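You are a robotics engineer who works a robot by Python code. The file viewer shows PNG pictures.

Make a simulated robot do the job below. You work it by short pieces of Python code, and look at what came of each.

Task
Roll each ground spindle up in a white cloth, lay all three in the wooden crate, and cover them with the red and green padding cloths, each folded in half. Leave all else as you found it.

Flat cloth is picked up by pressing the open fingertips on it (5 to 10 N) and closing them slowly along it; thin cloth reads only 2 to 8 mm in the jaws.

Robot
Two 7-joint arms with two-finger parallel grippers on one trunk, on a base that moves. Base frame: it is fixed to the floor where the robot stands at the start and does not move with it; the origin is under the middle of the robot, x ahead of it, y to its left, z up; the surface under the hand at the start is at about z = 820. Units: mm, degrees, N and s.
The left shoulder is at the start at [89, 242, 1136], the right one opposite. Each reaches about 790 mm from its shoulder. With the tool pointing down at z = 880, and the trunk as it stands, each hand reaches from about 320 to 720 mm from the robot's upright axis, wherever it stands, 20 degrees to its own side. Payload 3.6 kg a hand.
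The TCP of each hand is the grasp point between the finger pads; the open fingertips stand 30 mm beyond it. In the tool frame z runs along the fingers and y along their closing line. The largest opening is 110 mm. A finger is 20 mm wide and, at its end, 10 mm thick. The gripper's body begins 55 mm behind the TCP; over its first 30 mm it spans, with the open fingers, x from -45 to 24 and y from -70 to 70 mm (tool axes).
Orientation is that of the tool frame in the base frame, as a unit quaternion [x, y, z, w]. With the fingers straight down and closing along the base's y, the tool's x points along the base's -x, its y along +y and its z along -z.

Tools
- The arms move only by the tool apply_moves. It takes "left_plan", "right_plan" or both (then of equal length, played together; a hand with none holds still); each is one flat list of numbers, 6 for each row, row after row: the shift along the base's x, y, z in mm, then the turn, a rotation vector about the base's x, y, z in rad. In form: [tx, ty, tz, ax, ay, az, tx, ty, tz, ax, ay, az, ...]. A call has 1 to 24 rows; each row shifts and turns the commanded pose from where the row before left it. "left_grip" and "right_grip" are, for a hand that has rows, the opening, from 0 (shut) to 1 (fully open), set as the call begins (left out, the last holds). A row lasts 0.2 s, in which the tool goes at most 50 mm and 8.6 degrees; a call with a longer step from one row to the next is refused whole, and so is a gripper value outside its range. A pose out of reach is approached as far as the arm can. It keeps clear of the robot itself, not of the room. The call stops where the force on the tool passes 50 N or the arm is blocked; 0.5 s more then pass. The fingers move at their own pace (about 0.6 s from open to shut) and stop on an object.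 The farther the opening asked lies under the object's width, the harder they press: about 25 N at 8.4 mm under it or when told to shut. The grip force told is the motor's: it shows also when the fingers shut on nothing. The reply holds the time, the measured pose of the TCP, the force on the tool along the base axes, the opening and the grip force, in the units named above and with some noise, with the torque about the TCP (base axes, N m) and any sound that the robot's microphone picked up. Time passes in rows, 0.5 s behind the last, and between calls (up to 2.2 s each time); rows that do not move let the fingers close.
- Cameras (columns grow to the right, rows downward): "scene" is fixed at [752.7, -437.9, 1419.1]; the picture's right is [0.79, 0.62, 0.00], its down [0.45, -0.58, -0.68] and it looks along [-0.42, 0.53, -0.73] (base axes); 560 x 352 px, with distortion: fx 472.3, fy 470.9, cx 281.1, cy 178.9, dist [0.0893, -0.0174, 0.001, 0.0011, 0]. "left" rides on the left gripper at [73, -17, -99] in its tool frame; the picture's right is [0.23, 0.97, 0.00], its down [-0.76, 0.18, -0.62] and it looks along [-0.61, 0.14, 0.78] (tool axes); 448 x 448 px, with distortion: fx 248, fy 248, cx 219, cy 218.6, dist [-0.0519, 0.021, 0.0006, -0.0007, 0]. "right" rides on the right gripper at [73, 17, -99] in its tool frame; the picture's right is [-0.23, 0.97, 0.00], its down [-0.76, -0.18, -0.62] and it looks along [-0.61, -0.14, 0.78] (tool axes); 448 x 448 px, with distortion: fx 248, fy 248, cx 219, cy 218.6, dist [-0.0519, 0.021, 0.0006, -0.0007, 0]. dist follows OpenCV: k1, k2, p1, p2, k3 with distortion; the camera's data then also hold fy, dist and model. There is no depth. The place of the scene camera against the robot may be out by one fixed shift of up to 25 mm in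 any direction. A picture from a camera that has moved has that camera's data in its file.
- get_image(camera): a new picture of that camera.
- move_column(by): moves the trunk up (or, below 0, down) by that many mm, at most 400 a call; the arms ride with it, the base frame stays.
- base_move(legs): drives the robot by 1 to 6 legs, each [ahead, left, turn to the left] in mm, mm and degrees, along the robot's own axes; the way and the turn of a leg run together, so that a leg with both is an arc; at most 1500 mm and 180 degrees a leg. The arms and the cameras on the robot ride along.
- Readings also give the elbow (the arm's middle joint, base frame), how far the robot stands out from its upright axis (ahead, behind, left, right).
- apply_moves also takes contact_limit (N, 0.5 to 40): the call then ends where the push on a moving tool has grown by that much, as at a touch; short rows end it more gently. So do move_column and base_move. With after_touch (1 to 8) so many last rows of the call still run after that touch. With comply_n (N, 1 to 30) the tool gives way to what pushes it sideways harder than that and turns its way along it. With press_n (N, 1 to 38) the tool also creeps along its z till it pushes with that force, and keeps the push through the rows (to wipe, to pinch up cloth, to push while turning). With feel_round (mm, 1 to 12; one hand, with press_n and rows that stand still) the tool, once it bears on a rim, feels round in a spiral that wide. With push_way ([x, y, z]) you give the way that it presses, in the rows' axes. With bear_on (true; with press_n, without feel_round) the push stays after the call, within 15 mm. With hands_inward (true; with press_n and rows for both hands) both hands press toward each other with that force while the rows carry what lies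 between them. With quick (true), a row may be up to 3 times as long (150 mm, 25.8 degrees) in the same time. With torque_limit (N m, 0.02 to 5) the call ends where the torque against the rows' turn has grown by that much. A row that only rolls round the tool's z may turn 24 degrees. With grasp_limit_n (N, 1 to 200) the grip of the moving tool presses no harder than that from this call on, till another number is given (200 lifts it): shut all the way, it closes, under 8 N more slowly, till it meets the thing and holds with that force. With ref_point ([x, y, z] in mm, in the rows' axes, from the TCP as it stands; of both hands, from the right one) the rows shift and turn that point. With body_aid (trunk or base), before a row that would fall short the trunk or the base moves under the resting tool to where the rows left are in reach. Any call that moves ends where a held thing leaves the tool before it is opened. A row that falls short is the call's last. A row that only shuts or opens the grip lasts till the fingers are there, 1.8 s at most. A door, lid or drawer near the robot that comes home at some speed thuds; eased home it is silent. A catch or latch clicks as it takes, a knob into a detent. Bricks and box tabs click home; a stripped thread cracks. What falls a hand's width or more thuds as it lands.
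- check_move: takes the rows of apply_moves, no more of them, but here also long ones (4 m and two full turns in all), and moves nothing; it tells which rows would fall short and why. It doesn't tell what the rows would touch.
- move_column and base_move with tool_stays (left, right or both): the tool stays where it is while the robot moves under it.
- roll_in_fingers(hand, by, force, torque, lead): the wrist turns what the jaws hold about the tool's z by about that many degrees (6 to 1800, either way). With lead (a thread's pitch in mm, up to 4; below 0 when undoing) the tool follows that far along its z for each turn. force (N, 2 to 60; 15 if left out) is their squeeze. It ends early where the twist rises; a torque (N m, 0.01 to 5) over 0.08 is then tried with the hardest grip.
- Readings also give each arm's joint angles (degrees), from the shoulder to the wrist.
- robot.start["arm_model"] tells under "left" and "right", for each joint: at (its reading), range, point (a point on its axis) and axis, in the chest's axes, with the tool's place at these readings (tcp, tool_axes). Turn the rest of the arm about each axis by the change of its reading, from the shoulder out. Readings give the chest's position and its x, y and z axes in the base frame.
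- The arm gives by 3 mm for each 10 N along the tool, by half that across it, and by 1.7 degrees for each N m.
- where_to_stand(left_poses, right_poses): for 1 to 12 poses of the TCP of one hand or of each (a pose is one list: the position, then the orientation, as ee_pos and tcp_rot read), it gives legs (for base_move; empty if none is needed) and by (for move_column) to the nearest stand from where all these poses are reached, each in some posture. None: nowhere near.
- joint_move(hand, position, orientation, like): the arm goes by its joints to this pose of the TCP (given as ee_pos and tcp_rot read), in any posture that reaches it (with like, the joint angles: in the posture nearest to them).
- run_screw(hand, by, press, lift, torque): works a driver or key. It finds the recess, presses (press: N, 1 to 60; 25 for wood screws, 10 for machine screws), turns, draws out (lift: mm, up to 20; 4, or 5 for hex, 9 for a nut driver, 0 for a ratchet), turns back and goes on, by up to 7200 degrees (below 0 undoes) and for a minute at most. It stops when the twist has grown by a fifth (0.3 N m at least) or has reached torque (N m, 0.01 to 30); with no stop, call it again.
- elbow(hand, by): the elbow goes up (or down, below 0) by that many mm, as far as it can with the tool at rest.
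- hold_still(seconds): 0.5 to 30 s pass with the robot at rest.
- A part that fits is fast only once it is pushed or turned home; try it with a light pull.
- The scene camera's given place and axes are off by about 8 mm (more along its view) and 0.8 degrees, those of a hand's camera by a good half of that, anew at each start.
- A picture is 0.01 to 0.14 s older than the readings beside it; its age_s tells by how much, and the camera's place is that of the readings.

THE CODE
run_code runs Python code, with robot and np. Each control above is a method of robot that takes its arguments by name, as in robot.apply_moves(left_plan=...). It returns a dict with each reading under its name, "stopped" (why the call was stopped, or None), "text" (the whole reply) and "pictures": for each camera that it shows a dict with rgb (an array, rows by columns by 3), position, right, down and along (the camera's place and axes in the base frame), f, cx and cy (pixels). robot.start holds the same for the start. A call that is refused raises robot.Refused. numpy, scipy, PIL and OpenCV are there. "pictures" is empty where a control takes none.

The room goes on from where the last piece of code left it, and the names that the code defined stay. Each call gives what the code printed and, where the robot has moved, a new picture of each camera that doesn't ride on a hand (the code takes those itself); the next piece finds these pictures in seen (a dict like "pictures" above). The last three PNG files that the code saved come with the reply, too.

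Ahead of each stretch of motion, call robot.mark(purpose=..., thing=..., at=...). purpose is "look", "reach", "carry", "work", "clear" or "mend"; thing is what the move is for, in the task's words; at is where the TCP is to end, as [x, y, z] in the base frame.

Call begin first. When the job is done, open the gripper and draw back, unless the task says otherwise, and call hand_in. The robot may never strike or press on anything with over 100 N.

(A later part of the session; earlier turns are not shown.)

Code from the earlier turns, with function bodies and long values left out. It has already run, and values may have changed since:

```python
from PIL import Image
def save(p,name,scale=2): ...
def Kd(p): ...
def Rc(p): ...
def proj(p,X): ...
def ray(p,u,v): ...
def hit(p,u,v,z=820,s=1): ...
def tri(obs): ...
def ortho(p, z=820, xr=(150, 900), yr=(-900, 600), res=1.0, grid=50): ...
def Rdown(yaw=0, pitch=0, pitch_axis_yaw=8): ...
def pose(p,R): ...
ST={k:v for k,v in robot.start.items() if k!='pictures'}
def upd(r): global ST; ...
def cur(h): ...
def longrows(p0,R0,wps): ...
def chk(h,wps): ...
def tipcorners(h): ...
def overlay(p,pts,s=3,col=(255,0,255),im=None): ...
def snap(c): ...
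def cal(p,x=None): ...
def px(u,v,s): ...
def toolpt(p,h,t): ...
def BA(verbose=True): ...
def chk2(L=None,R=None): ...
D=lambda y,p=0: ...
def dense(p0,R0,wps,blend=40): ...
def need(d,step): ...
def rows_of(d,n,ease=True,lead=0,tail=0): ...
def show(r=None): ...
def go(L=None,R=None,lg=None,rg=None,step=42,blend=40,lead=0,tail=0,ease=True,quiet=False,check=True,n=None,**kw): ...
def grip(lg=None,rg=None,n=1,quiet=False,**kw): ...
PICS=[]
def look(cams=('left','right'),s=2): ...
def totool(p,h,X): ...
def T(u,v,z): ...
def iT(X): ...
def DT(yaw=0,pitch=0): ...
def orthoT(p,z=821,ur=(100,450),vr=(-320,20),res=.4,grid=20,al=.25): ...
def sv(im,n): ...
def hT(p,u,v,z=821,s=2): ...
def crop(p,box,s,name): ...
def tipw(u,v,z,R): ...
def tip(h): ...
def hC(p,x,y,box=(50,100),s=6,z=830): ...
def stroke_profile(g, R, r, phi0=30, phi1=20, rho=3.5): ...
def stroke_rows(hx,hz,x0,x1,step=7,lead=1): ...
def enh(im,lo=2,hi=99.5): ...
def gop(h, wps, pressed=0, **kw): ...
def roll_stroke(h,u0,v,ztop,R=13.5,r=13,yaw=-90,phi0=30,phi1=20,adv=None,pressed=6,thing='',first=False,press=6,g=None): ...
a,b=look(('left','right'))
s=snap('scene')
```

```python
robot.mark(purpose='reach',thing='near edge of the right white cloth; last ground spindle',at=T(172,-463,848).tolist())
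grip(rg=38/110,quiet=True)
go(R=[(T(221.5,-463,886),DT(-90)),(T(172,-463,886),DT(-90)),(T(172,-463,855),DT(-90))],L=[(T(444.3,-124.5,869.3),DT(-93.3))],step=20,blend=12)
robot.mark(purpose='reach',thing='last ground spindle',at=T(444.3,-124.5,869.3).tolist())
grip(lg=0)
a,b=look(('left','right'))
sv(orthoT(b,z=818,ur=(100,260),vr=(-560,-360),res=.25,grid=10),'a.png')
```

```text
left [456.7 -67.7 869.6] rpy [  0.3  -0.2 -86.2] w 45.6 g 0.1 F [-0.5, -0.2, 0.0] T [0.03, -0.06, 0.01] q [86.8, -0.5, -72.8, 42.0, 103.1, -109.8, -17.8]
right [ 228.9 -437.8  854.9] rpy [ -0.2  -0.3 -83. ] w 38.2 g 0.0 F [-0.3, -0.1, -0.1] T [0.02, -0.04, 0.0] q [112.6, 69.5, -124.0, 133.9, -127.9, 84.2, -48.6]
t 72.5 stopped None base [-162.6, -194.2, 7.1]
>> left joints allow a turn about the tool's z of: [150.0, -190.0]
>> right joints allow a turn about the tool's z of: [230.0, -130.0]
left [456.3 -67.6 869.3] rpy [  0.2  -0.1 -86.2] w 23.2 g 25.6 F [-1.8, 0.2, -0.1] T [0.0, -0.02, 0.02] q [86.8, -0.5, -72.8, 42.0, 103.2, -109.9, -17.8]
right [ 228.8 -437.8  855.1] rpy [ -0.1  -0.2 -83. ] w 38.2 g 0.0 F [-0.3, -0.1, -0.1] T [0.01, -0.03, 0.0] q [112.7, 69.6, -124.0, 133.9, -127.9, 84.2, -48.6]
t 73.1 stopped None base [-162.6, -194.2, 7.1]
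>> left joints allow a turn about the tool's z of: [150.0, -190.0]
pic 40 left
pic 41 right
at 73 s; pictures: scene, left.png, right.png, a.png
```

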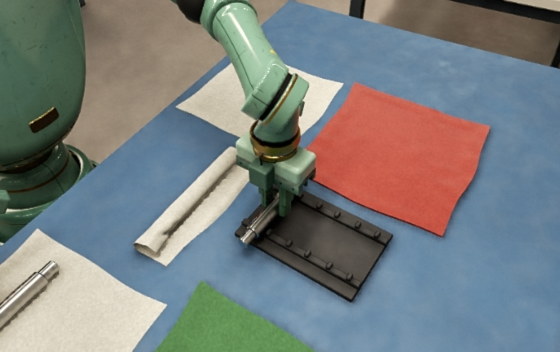

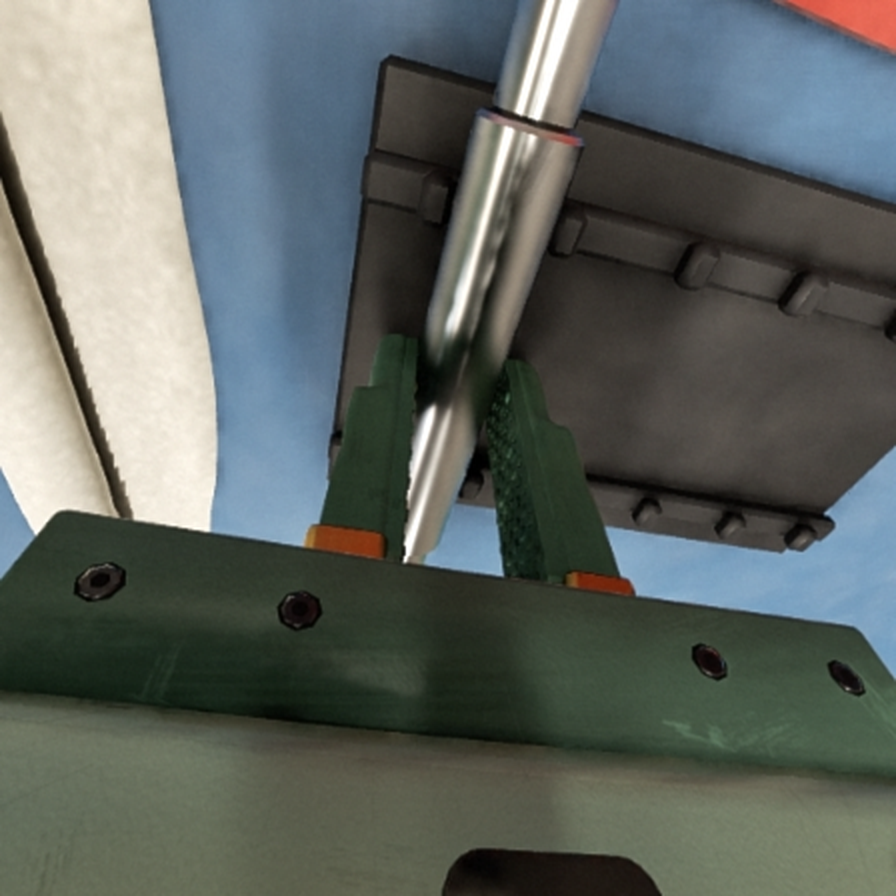

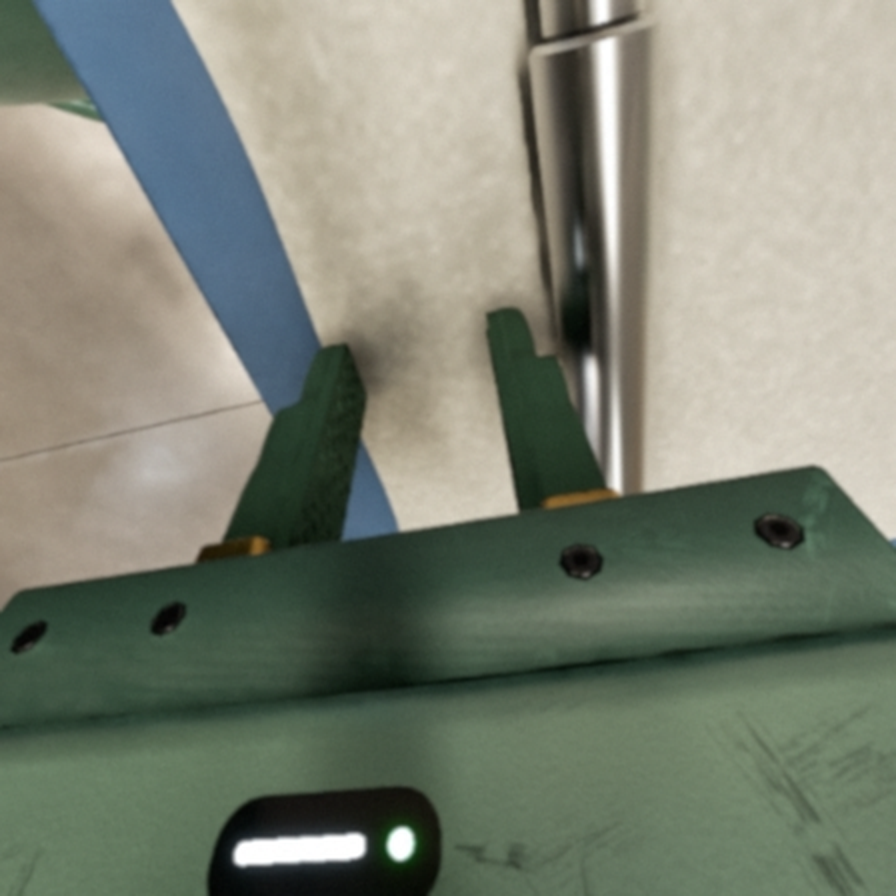

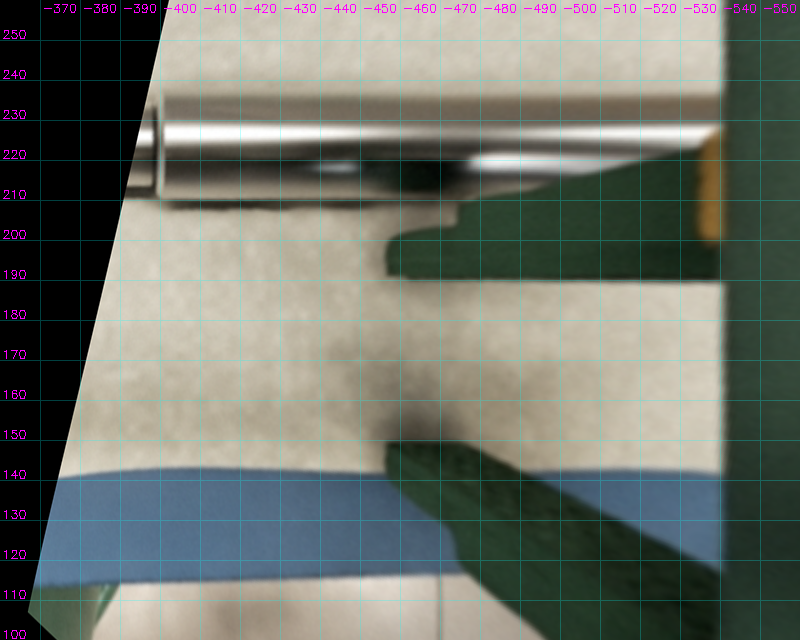

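```python
robot.mark(purpose='carry',thing='last ground spindle onto the left white cloth',at=T(207,136,854).tolist())
go(L=[(T(444,-124.5,925),DT(-93)),(T(207,136,920),DT(-90)),(T(207,136,863),DT(-90))],step=38,blend=35,quiet=True)
a=look(('left',))[0]
sv(orthoT(a,z=818,ur=(90,260),vr=(20,230),res=.25,grid=10),'a.png'); show()
```

```text
pic 42 left
left [188.1 160.8 863.2] rpy [ -0.4  -0.1 -82.9] w 23.2 g 24.8 F [-0.4, 0.1, -5.5] T [-0.01, -0.05, 0.01] q [69.5, 69.7, -71.2, 126.2, 108.9, -106.1, -1.5]
right [ 228.9 -437.5  855.3] rpy [ -0.1  -0.2 -83. ] w 38.2 g 0.1 F [-0.1, -0.1, -0.2] T [0.02, -0.02, -0.01] q [112.7, 69.6, -124.0, 133.9, -127.9, 84.3, -48.6]
at 76 s; pictures: scene, left.png, a.png
```

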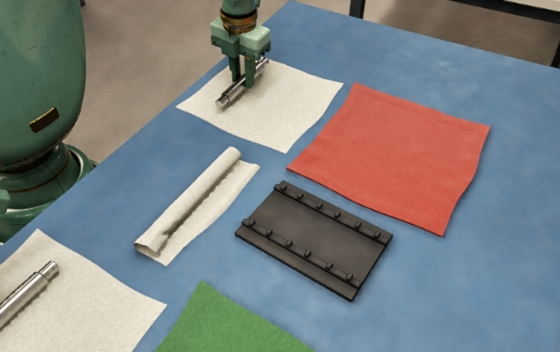

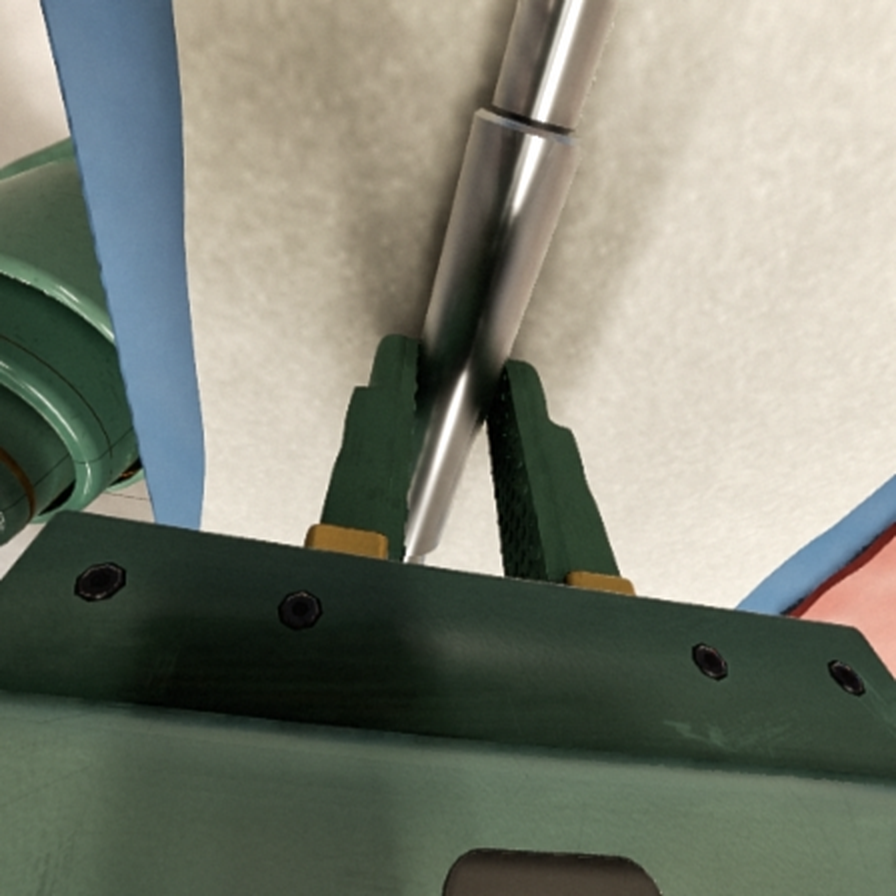

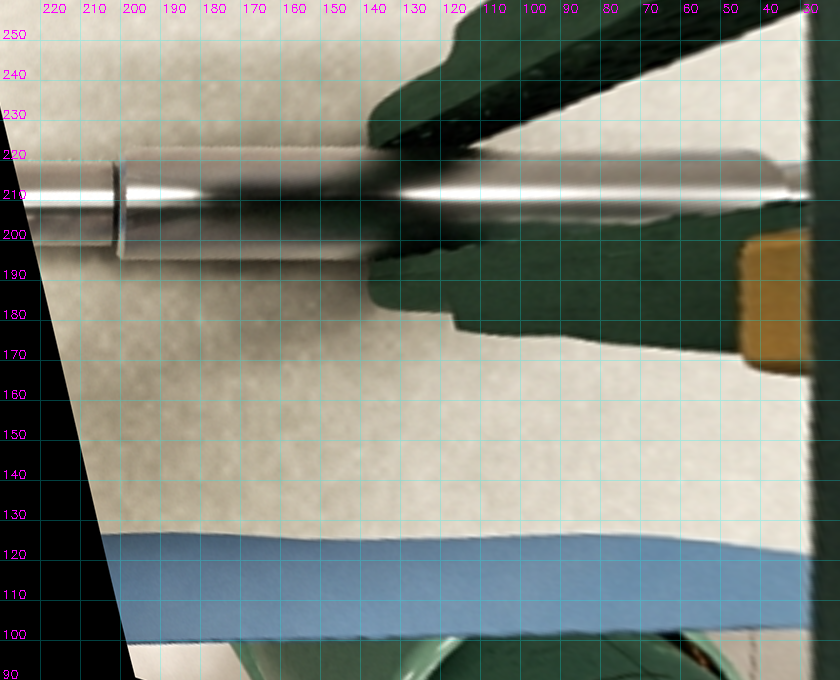

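```python
r=go(L=[(T(206,136,860),DT(-90)),(T(206,136,850),DT(-90))],step=3,ease=False,contact_limit=4,blend=1,quiet=True); print(tip('left'),ST['left_wrist_force'],r['stopped'])
assert r['stopped']
robot.mark(purpose='reach',thing='near edge of the left white cloth',at=T(155.5,136,848).tolist())
grip(lg=38/110,quiet=True)
go(L=[(T(206,136,886),DT(-90)),(T(155.5,136,886),DT(-90)),(T(155.5,136,854),DT(-90))],step=20,blend=12,quiet=True)
def pinch(h,u,v,thing,R=None,shift=(2,0),n=6,press=7,z=843):
    R=DT(-90) if R is None else R
    K='L' if h=='left' else 'R'
    robot.mark(purpose='reach',thing=thing,at=T(u,v,z+5).tolist())
    r=go(**{K:[(T(u,v,z),R)]},step=2.5,ease=False,contact_limit=4,quiet=True); print('touch',tip(h),ST[h+'_wrist_force'],bool(r['stopped']))
    robot.mark(purpose='work',thing='pinch up '+thing,at=T(u+n*shift[0],v+n*shift[1],z+5).tolist())
    d=T(shift[0],shift[1],0)
    r=upd(robot.apply_moves(**{h+'_plan':[float(d[0]),float(d[1]),0,0,0,0]*n,h+'_grip':0},press_n=press,grasp_limit_n=7))
    print('pinch',tip(h),ST[h+'_wrist_force'],ST[h+'_gripper_width'],r['stopped'])
pinch('left',155.5,136,'near edge of the left white cloth')
pinch('right',172.5,-463,'near edge of the right white cloth')
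look(('left','right'));
```

```text
[206.9 136.3 824.8] [-0.5, -0.1, -5.2] stopped in row 5 (left hand): the force on the tool changed by as much as was asked; the commanded pose now lies on the row's line, as far along as the tool got
touch [155.3 135.8 818.6] [-0.5, 0.3, 1.7] True
pinch [167.3 135.8 818.5] [-1.7, 0.4, 6.6] 15.4 None
touch [ 172.3 -463.4  823.2] [-0.3, -0.1, 1.6] True
pinch [ 183.9 -462.5  823.1] [-0.3, -0.9, 6.2] 14.4 None
pic 43 left
pic 44 right
at 87 s; pictures: scene, left.png, right.png
```

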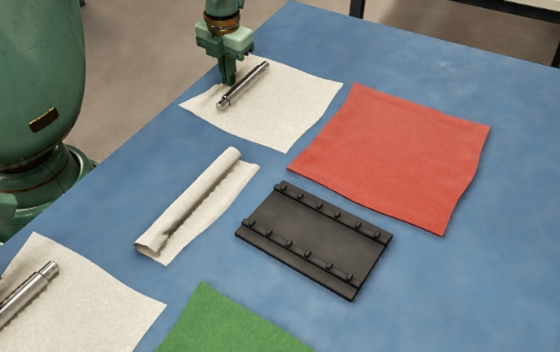

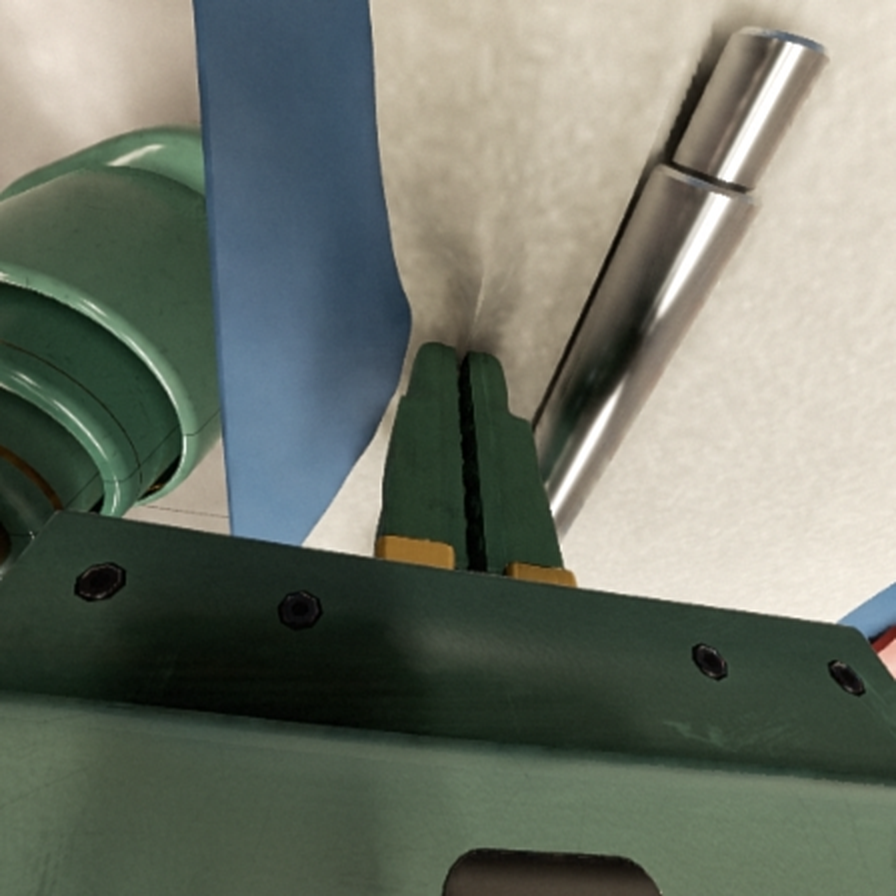

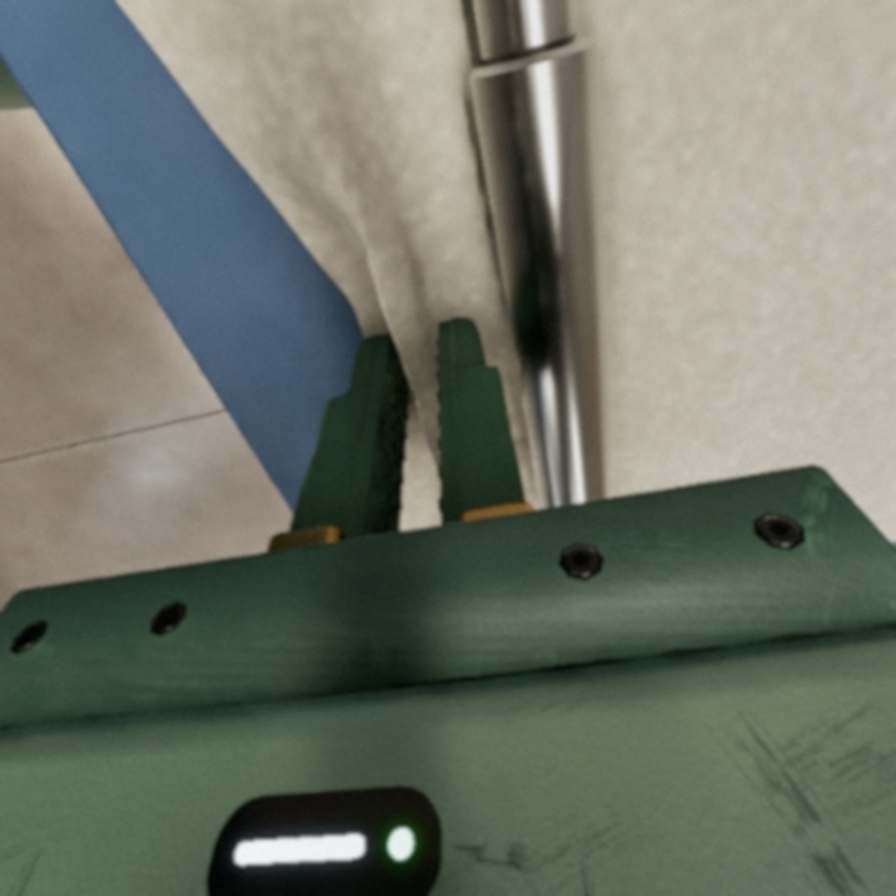

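```python
grip(rg=0,quiet=True); print(ST['left_gripper_width'],ST['right_gripper_width'],ST['left_grip_force'],ST['right_grip_force'],tip('left'),tip('right'),ST['left_wrist_force'],ST['right_wrist_force'])
def flap(up,v,zt,pm=40,dz=2):
    P=[(4,16,0),(15,30,4),(34,30.5,12),(56,30,26),(78,28,pm),(90,25,pm),(96,15,pm)]
    return [tipw(up+a,v,zt+b+dz,DT(-90,min(c,pm))) for a,b,c in P]
def unflap(up,v,zt,pm=40):
    return [tipw(up+107,v,zt+24,DT(-90,pm-4)),tipw(up+106,v,zt+46,DT(-90,pm/2)),tipw(up+60,v,zt+52,DT(-90,0))]
print(chk2(L=flap(167.3,136,818.4)+unflap(167.3,136,818.4),R=flap(184,-463,823.1)+unflap(184,-463,823.1)))
look(('right',));
```

```text
2.0 2.0 7.7 25.4 [168.  137.  818.6] [ 184.9 -462.2  823.3] [-0.4, -0.2, 0.9] [0.7, 0.5, 6.6]
every row is in reach
pic 45 right
at 87 s; pictures: scene, right.png
```

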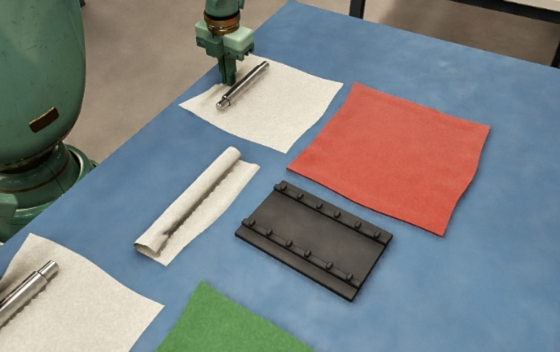

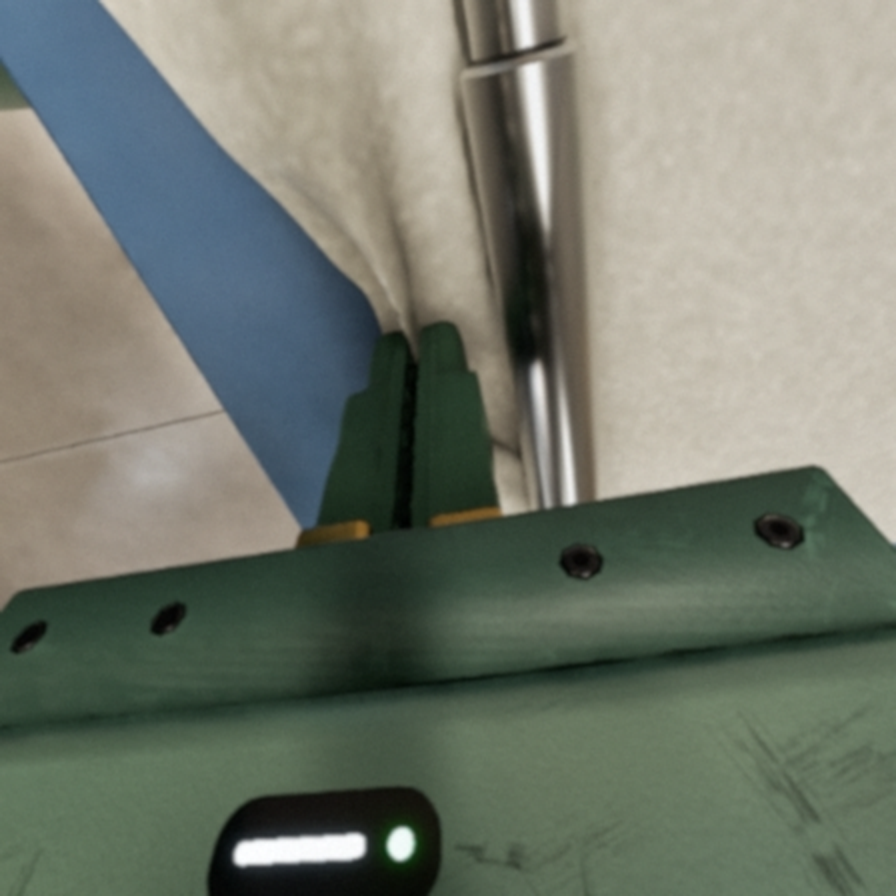

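```python
wl=flap(167.5,136.5,818.4,dz=.5); wr=flap(184,-463,823.1,dz=2)
robot.mark(purpose='work',thing='fold the edges of the left and right white cloths over their spindles',at=wl[-1][0].tolist())
go(L=wl,R=wr,step=16,blend=8,grasp_limit_n=200,lg=0,rg=0)
print(tip('left'),tip('right'))
look(('left','right','scene'));
```

```text
left [263.6 170.7 856.1] rpy [-39.8   0.1 -82.9] w 1.6 g 24.6 F [-0.7, 0.2, -0.2] T [-0.02, -0.06, 0.03] q [88.2, 40.5, -93.6, 70.3, 160.5, -142.2, -2.8]
right [ 355.1 -421.7  860.4] rpy [-40.2   0.  -82.6] w 2.0 g 25.1 F [-2.6, 2.9, -1.2] T [-0.3, -0.17, 0.27] q [105.4, 31.4, -127.4, 64.9, -93.5, 119.8, -107.5]
t 91.5 stopped None base [-162.6, -194.2, 7.1]
>> left joints allow a turn about the tool's z of: [180.0, -190.0]
>> right joints allow a turn about the tool's z of: [280.0, -60.0]
[263.7 136.4 833.1] [ 280.1 -462.9  837.5]
pic 46 left
pic 47 right
pic 48 scene
at 92 s; pictures: scene, left.png, right.png, scene.png
```

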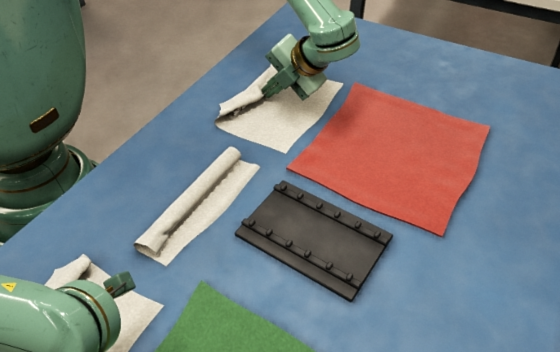

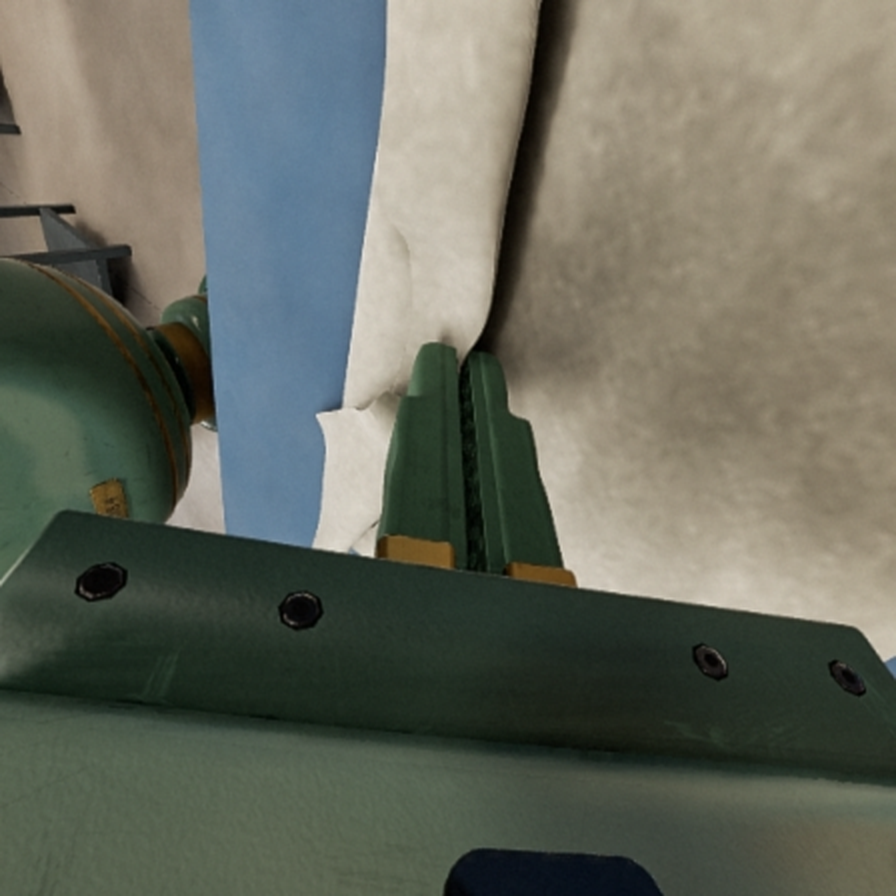

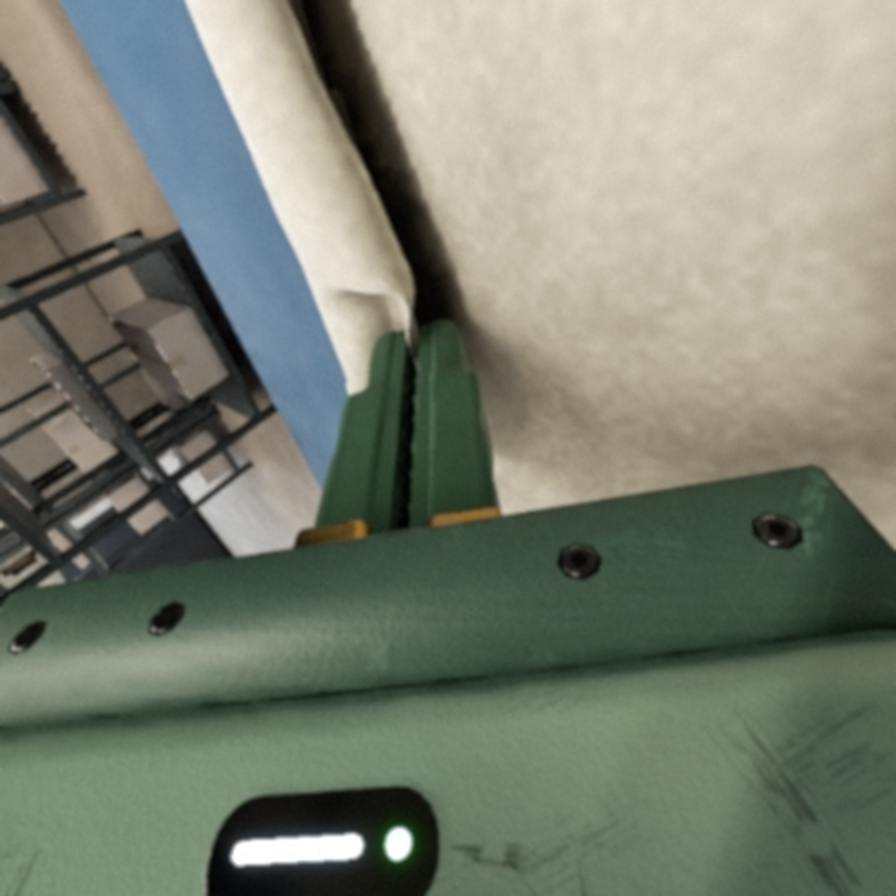

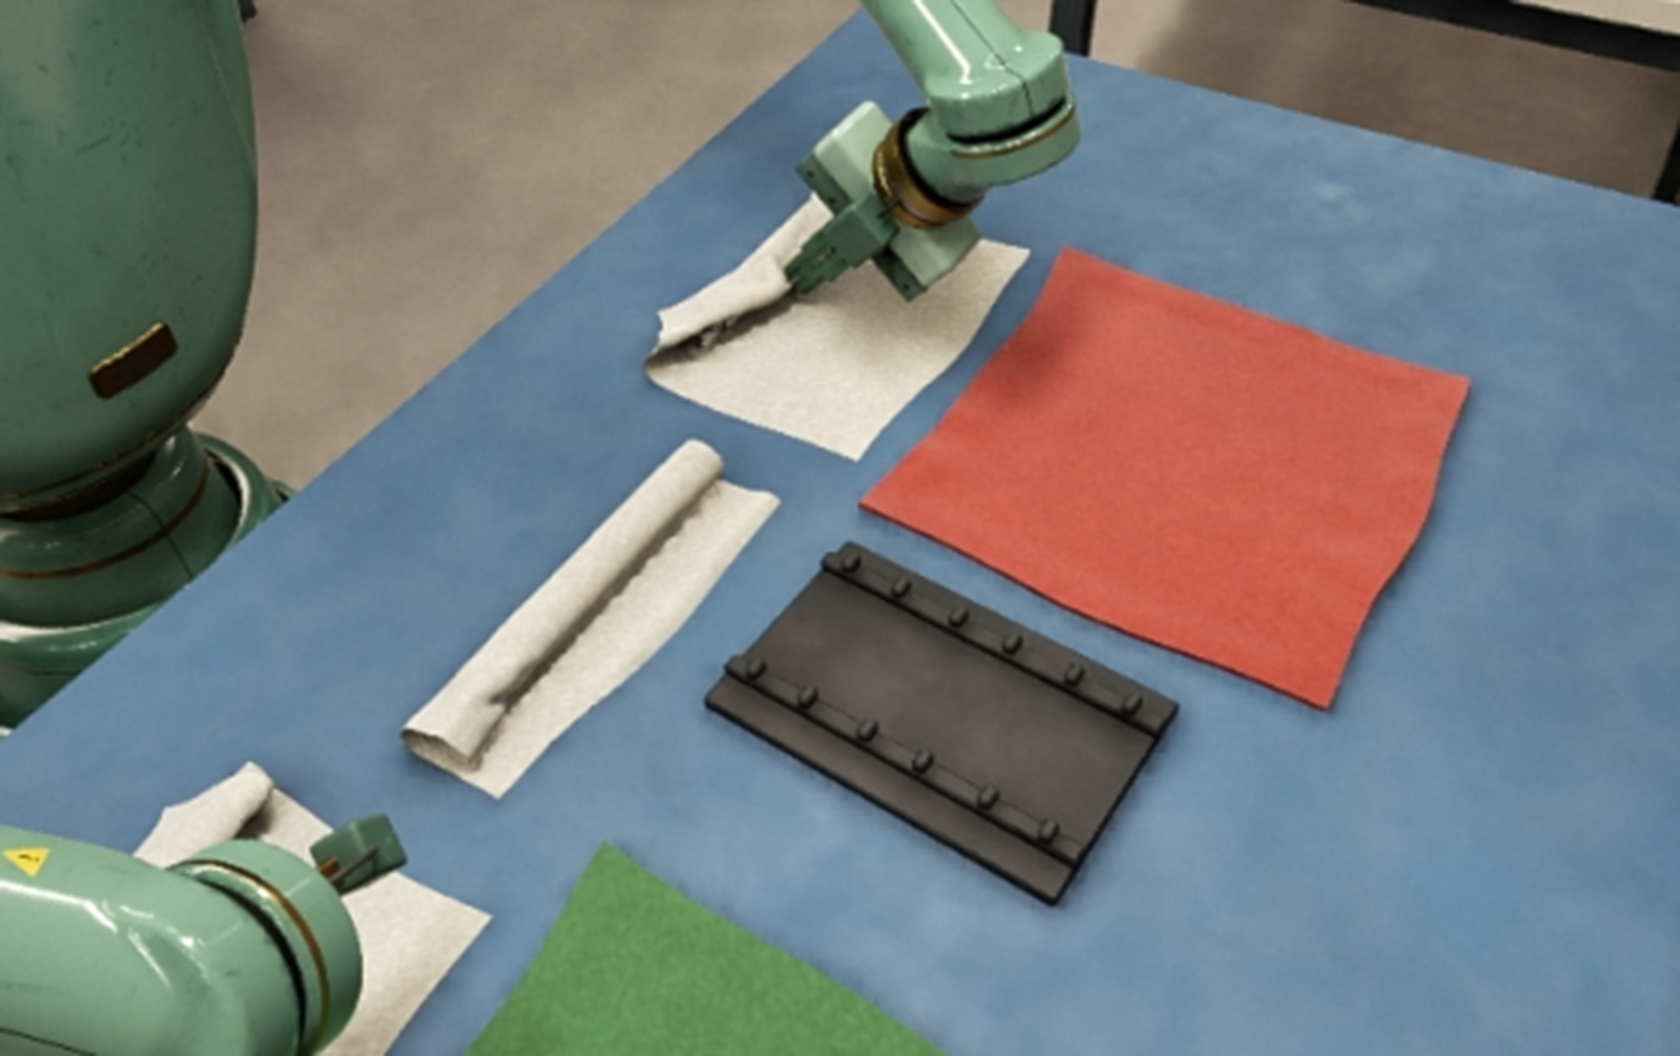

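```python
wl=unflap(167.5,136.5,818.4); wr=unflap(184,-463,823.1)
robot.mark(purpose='clear',thing='edges of the left and right white cloths',at=wl[-1][0].tolist())
go(L=wl,R=wr,lg=14/110,rg=14/110,lead=1,step=30,blend=10)
print(tip('left'),tip('right'))
a,b,s=look(('left','right','scene'))
sv(np.hstack([orthoT(a,z=831,ur=(180,410),vr=(0,270),res=.35,grid=10,al=.15),orthoT(b,z=836,ur=(190,420),vr=(-600,-330),res=.35,grid=10,al=.15)]),'a.png')
import os; os.remove('left.png')
```

```text
left [208.7 163.9 900.7] rpy [ -0.3   0.  -82.7] w 13.6 g 0.0 F [-0.4, 0.5, -0.4] T [-0.06, -0.05, 0.0] q [79.0, 68.4, -73.6, 123.4, 117.2, -110.9, -0.2]
right [ 300.7 -429.   905.7] rpy [  0.1   0.1 -82.8] w 14.0 g 0.1 F [0.0, 0.0, -0.1] T [0.0, 0.0, -0.01] q [119.1, 62.7, -119.6, 120.8, -115.7, 88.3, -59.8]
t 94.3 stopped None base [-162.6, -194.2, 7.1]
>> left joints allow a turn about the tool's z of: [200.0, -170.0]
>> right joints allow a turn about the tool's z of: [240.0, -110.0]
[227.4 136.5 870.7] [ 244.6 -463.3  875.7]
pic 49 left
pic 50 right
pic 51 scene
at 94 s; pictures: scene, right.png, scene.png, a.png
```

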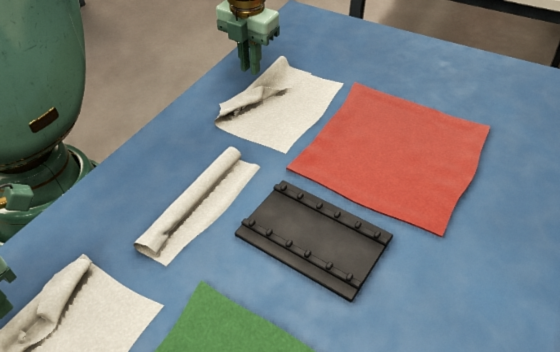

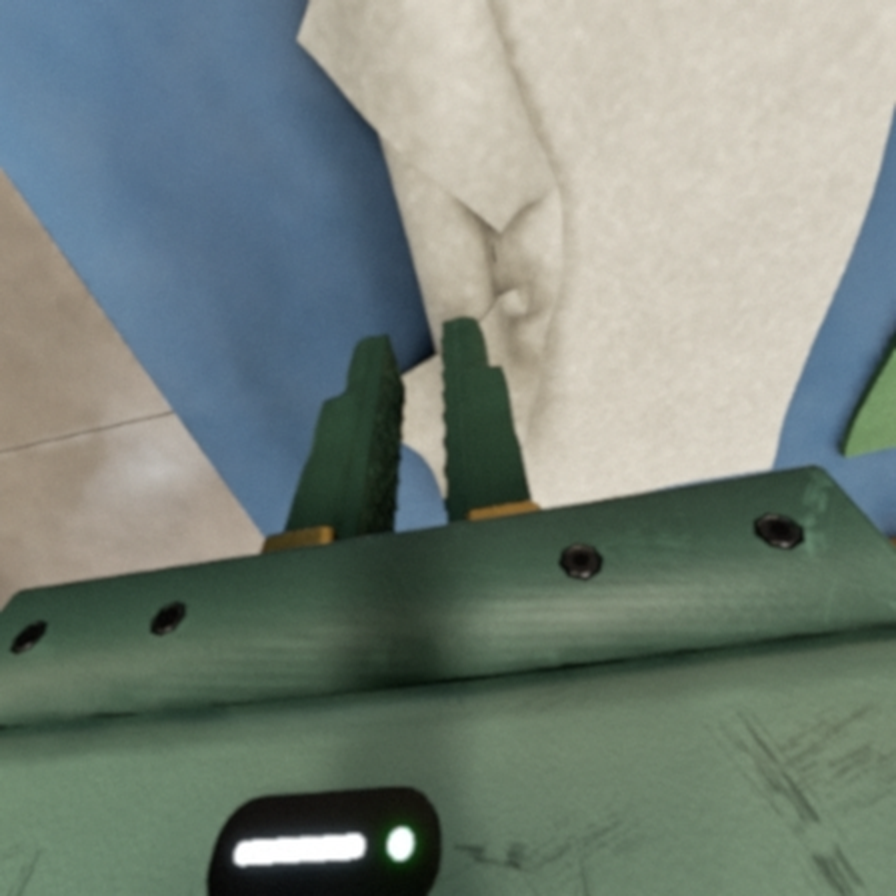

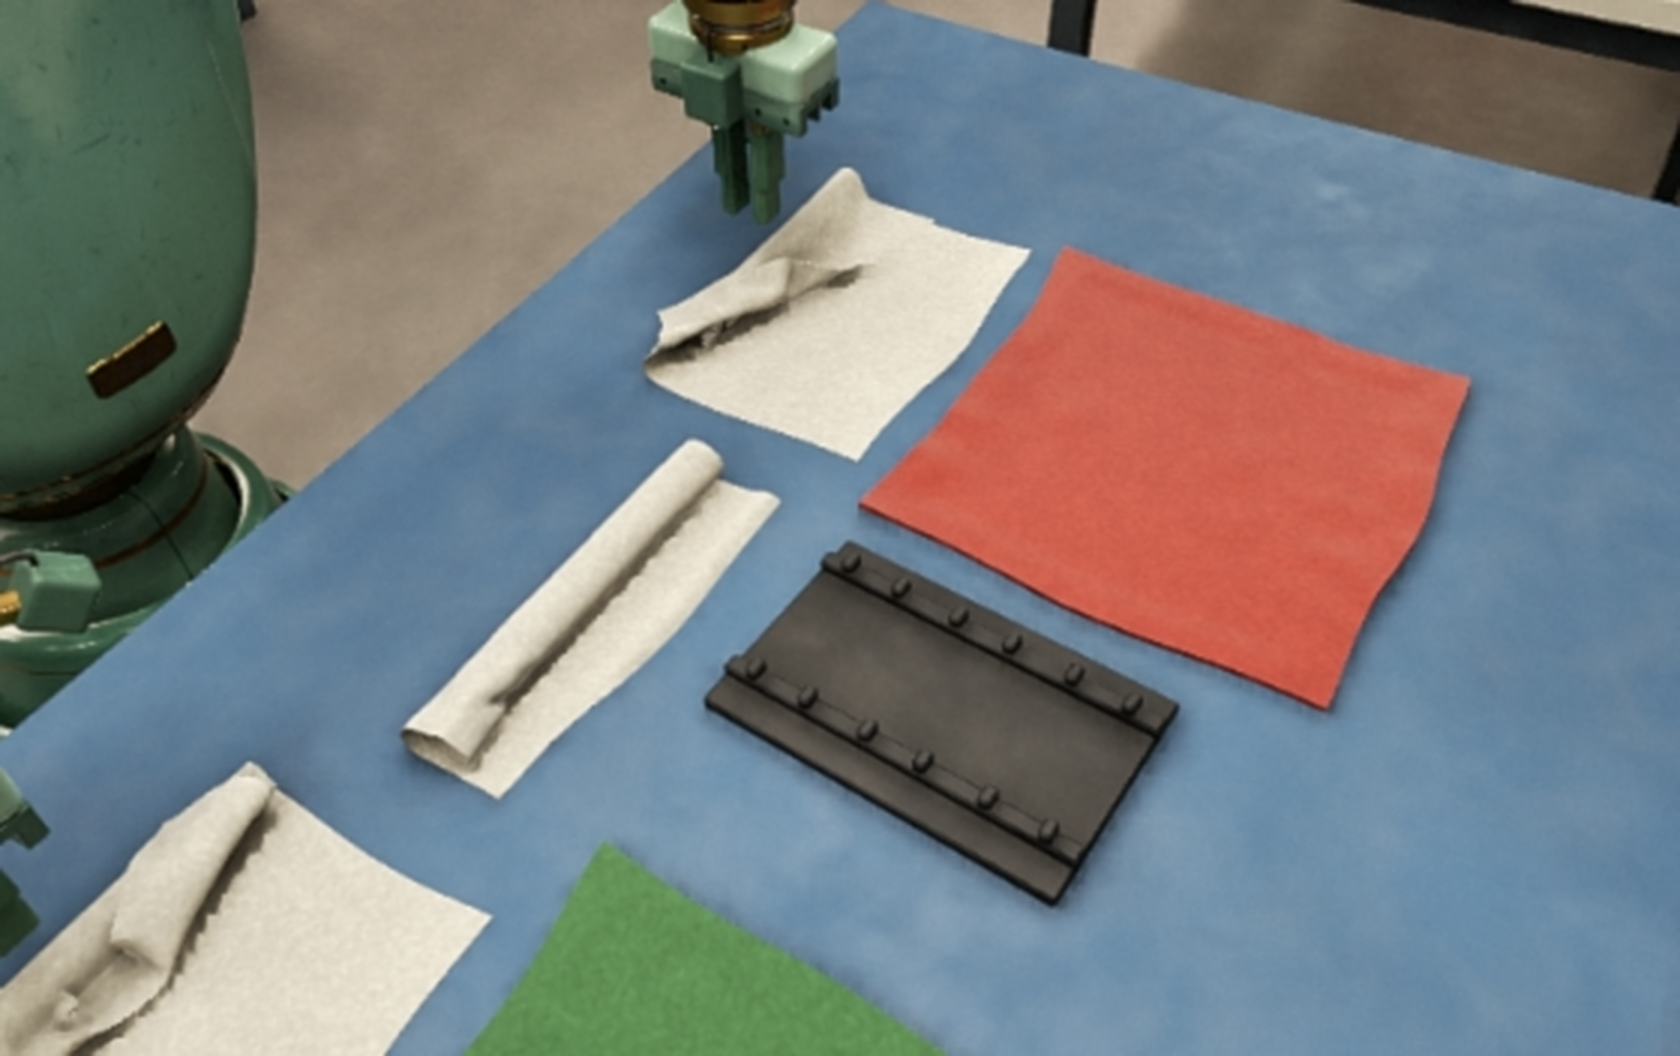

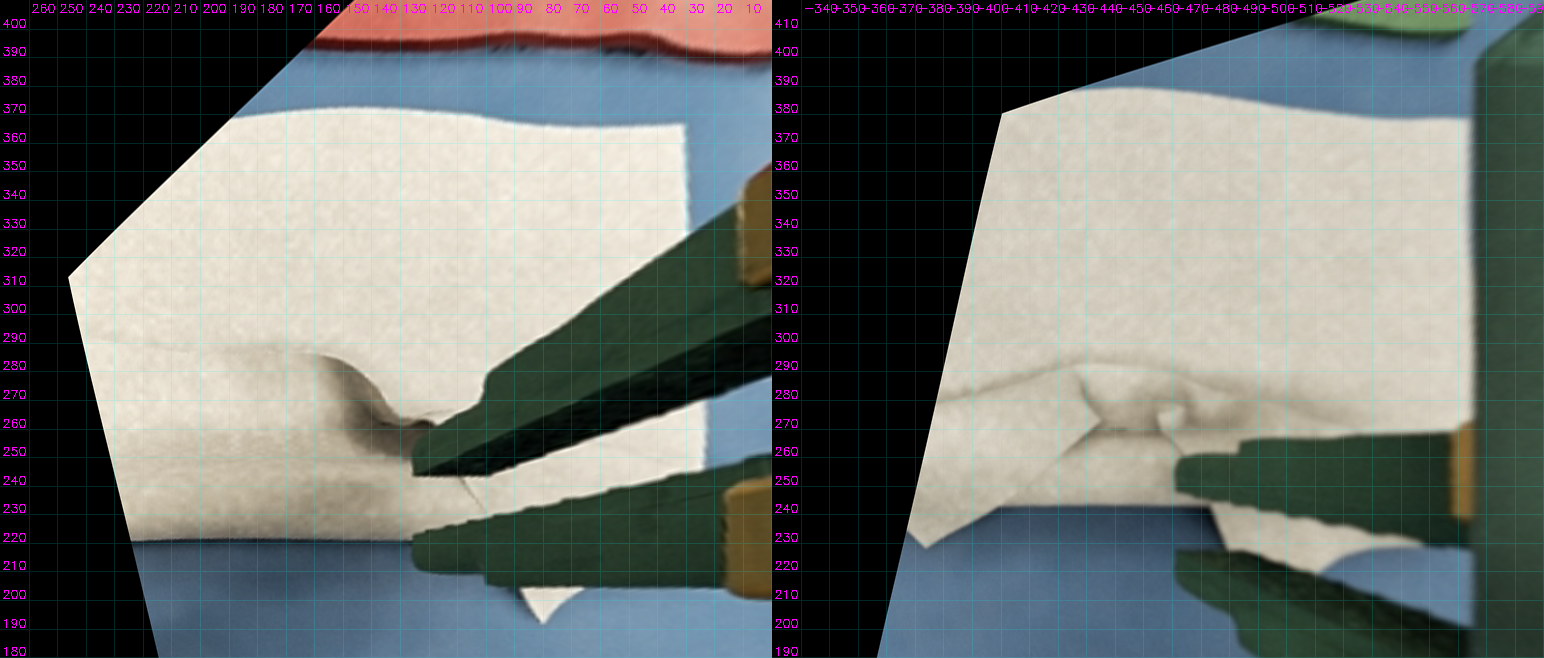

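```python
def roll2(specs,R=13.3,r=12.8,phi0=30,phi1=22,pressed=6,first=False,thing='',adv=None):
    hx,hz,rx,rel=stroke_profile(14,R,r,phi0,phi1); x1=hx[-1] if adv is None else np.interp(adv,rx,hx)
    W={}
    for h,(u0,v,ztop) in specs.items():
        t=tip(h); Rr_=DT(-90); o=np.array([0,0,.3*max(0,ST[h+'_wrist_force'][2])]) if pressed else np.zeros(3)
        w=[tipw(t[0]-1,t[1],max(ztop+14,t[2]),Rr_),tipw(u0+hx[0]+2,v,ztop+14,Rr_),tipw(u0+hx[0],v,ztop+hz[0]+.5,Rr_)]
        if first: w=w[1:]
        W['L' if h=='left' else 'R']=[(p+o,q) for p,q in w]
    h0=list(specs)[0]; u0,v,ztop=specs[h0]
    robot.mark(purpose='work',thing=thing,at=T(u0+x1,v,ztop+30).tolist())
    rr=go(**W,step=20,blend=10,quiet=True); assert rr is not None and not rr['stopped'],rr and rr['text']
    for h in specs: print(h,'start',tip(h),ST[h+'_wrist_force'],ST[h+'_gripper_width'])
    rows=stroke_rows(hx,hz,hx[0],x1)
    rr=upd(robot.apply_moves(**{h+'_plan':rows for h in specs},press_n=6))
    for h in specs: print(h,'end',tip(h),ST[h+'_wrist_force'],rr['stopped'],'roll expected at',round(specs[h][0]+np.interp(x1,hx,rx),1))
def view2(u0):
    a,b,s=look(('left','right','scene'))
    sv(np.hstack([orthoT(a,z=831,ur=(u0,u0+180),vr=(0,270),res=.35,grid=10,al=.15),orthoT(b,z=836,ur=(u0,u0+180),vr=(-600,-330),res=.35,grid=10,al=.15)]),'a.png')
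    i1=Image.fromarray(s['rgb']).crop((200,30,360,170)).resize((800,700),Image.BICUBIC); i2=Image.fromarray(s['rgb']).crop((20,212,180,352)).resize((800,700),Image.BICUBIC)
    sv(np.hstack([np.array(i1),np.array(i2)]),'b.png')
    for f in('left.png','right.png','scene.png'): os.remove(f)
roll2({'left':(234,136,843.3),'right':(246,-463,848)},R=13,r=12.6,first=True,pressed=0,thing='roll the spindles up in the left and right white cloths')
view2(220)
```

```text
left start [212.6 136.6 841.6] [-0.7, 0.2, 0.2] 13.6
right start [ 223.2 -462.6  846. ] [-0.2, -0.2, -0.4] 14.0
left end [295.1 136.2 842.2] [-1.1, 0.8, 8.4] None roll expected at 275.4
right end [ 306.6 -462.4  824.5] [-1.5, -0.7, 4.7] None roll expected at 287.4
pic 52 left
pic 53 right
pic 54 scene
at 98 s; pictures: scene, a.png, b.png
```

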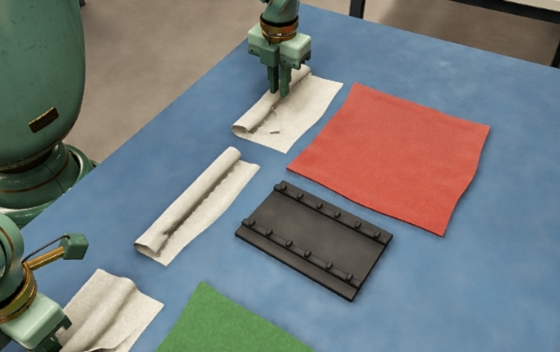

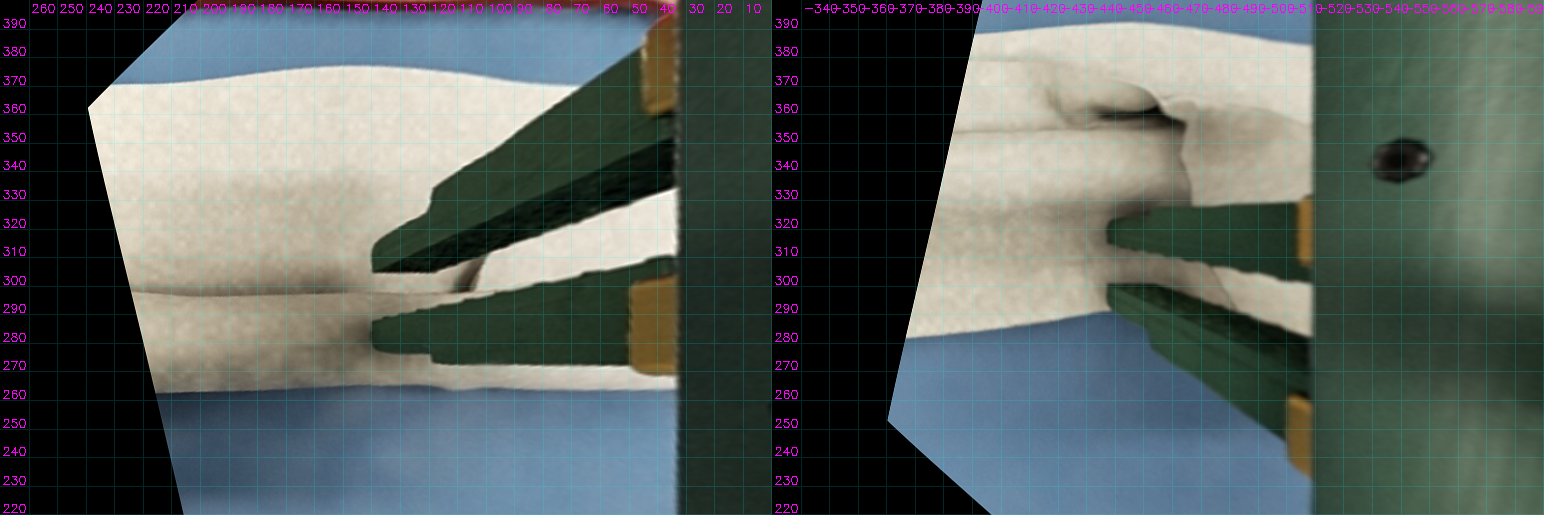

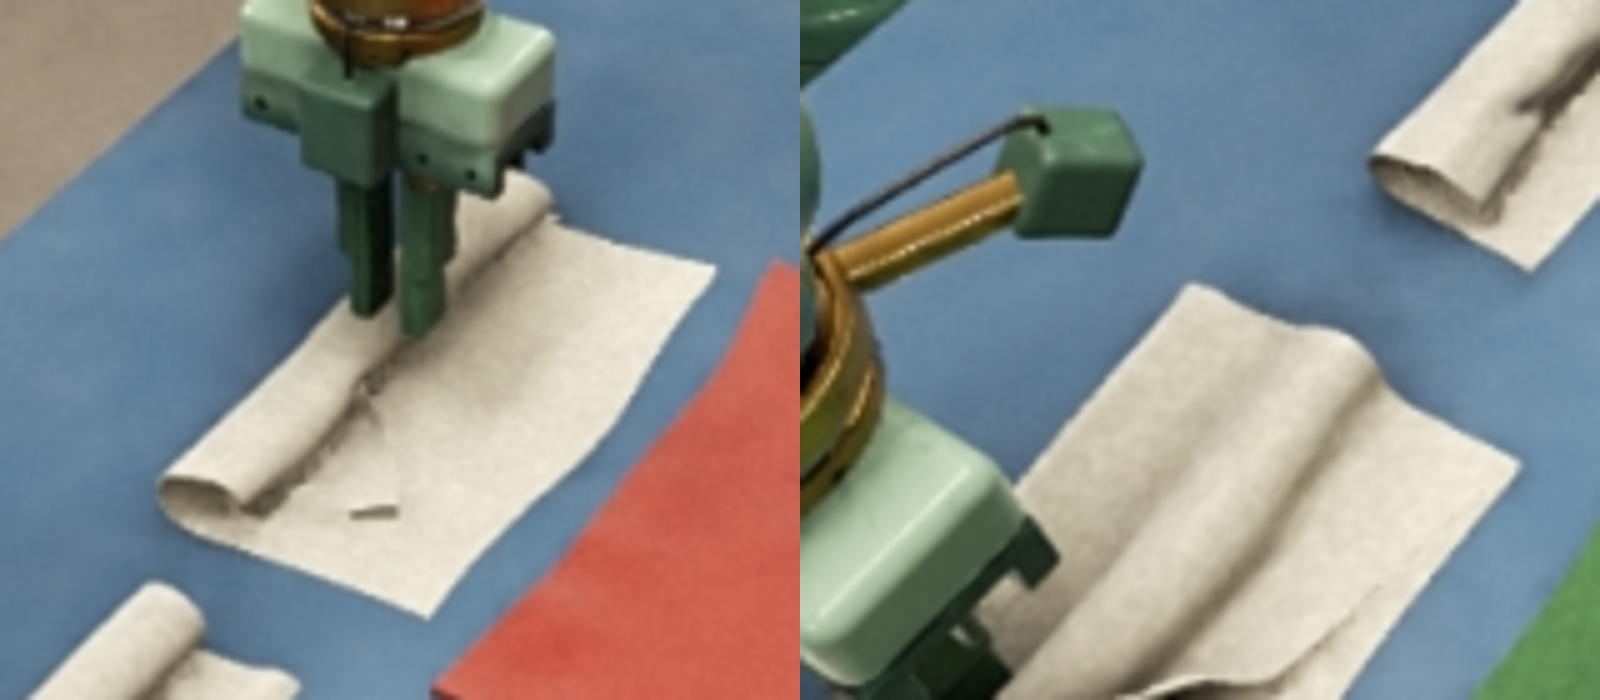

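```python
save(PICS[53],'right.png'); save(PICS[52],'left.png')
sv(orthoT(PICS[54],z=826,ur=(240,420),vr=(-480,-320),res=.25,grid=10,al=.15),'a.png')
```

```text
at 98 s; pictures: right.png, left.png, a.png
```

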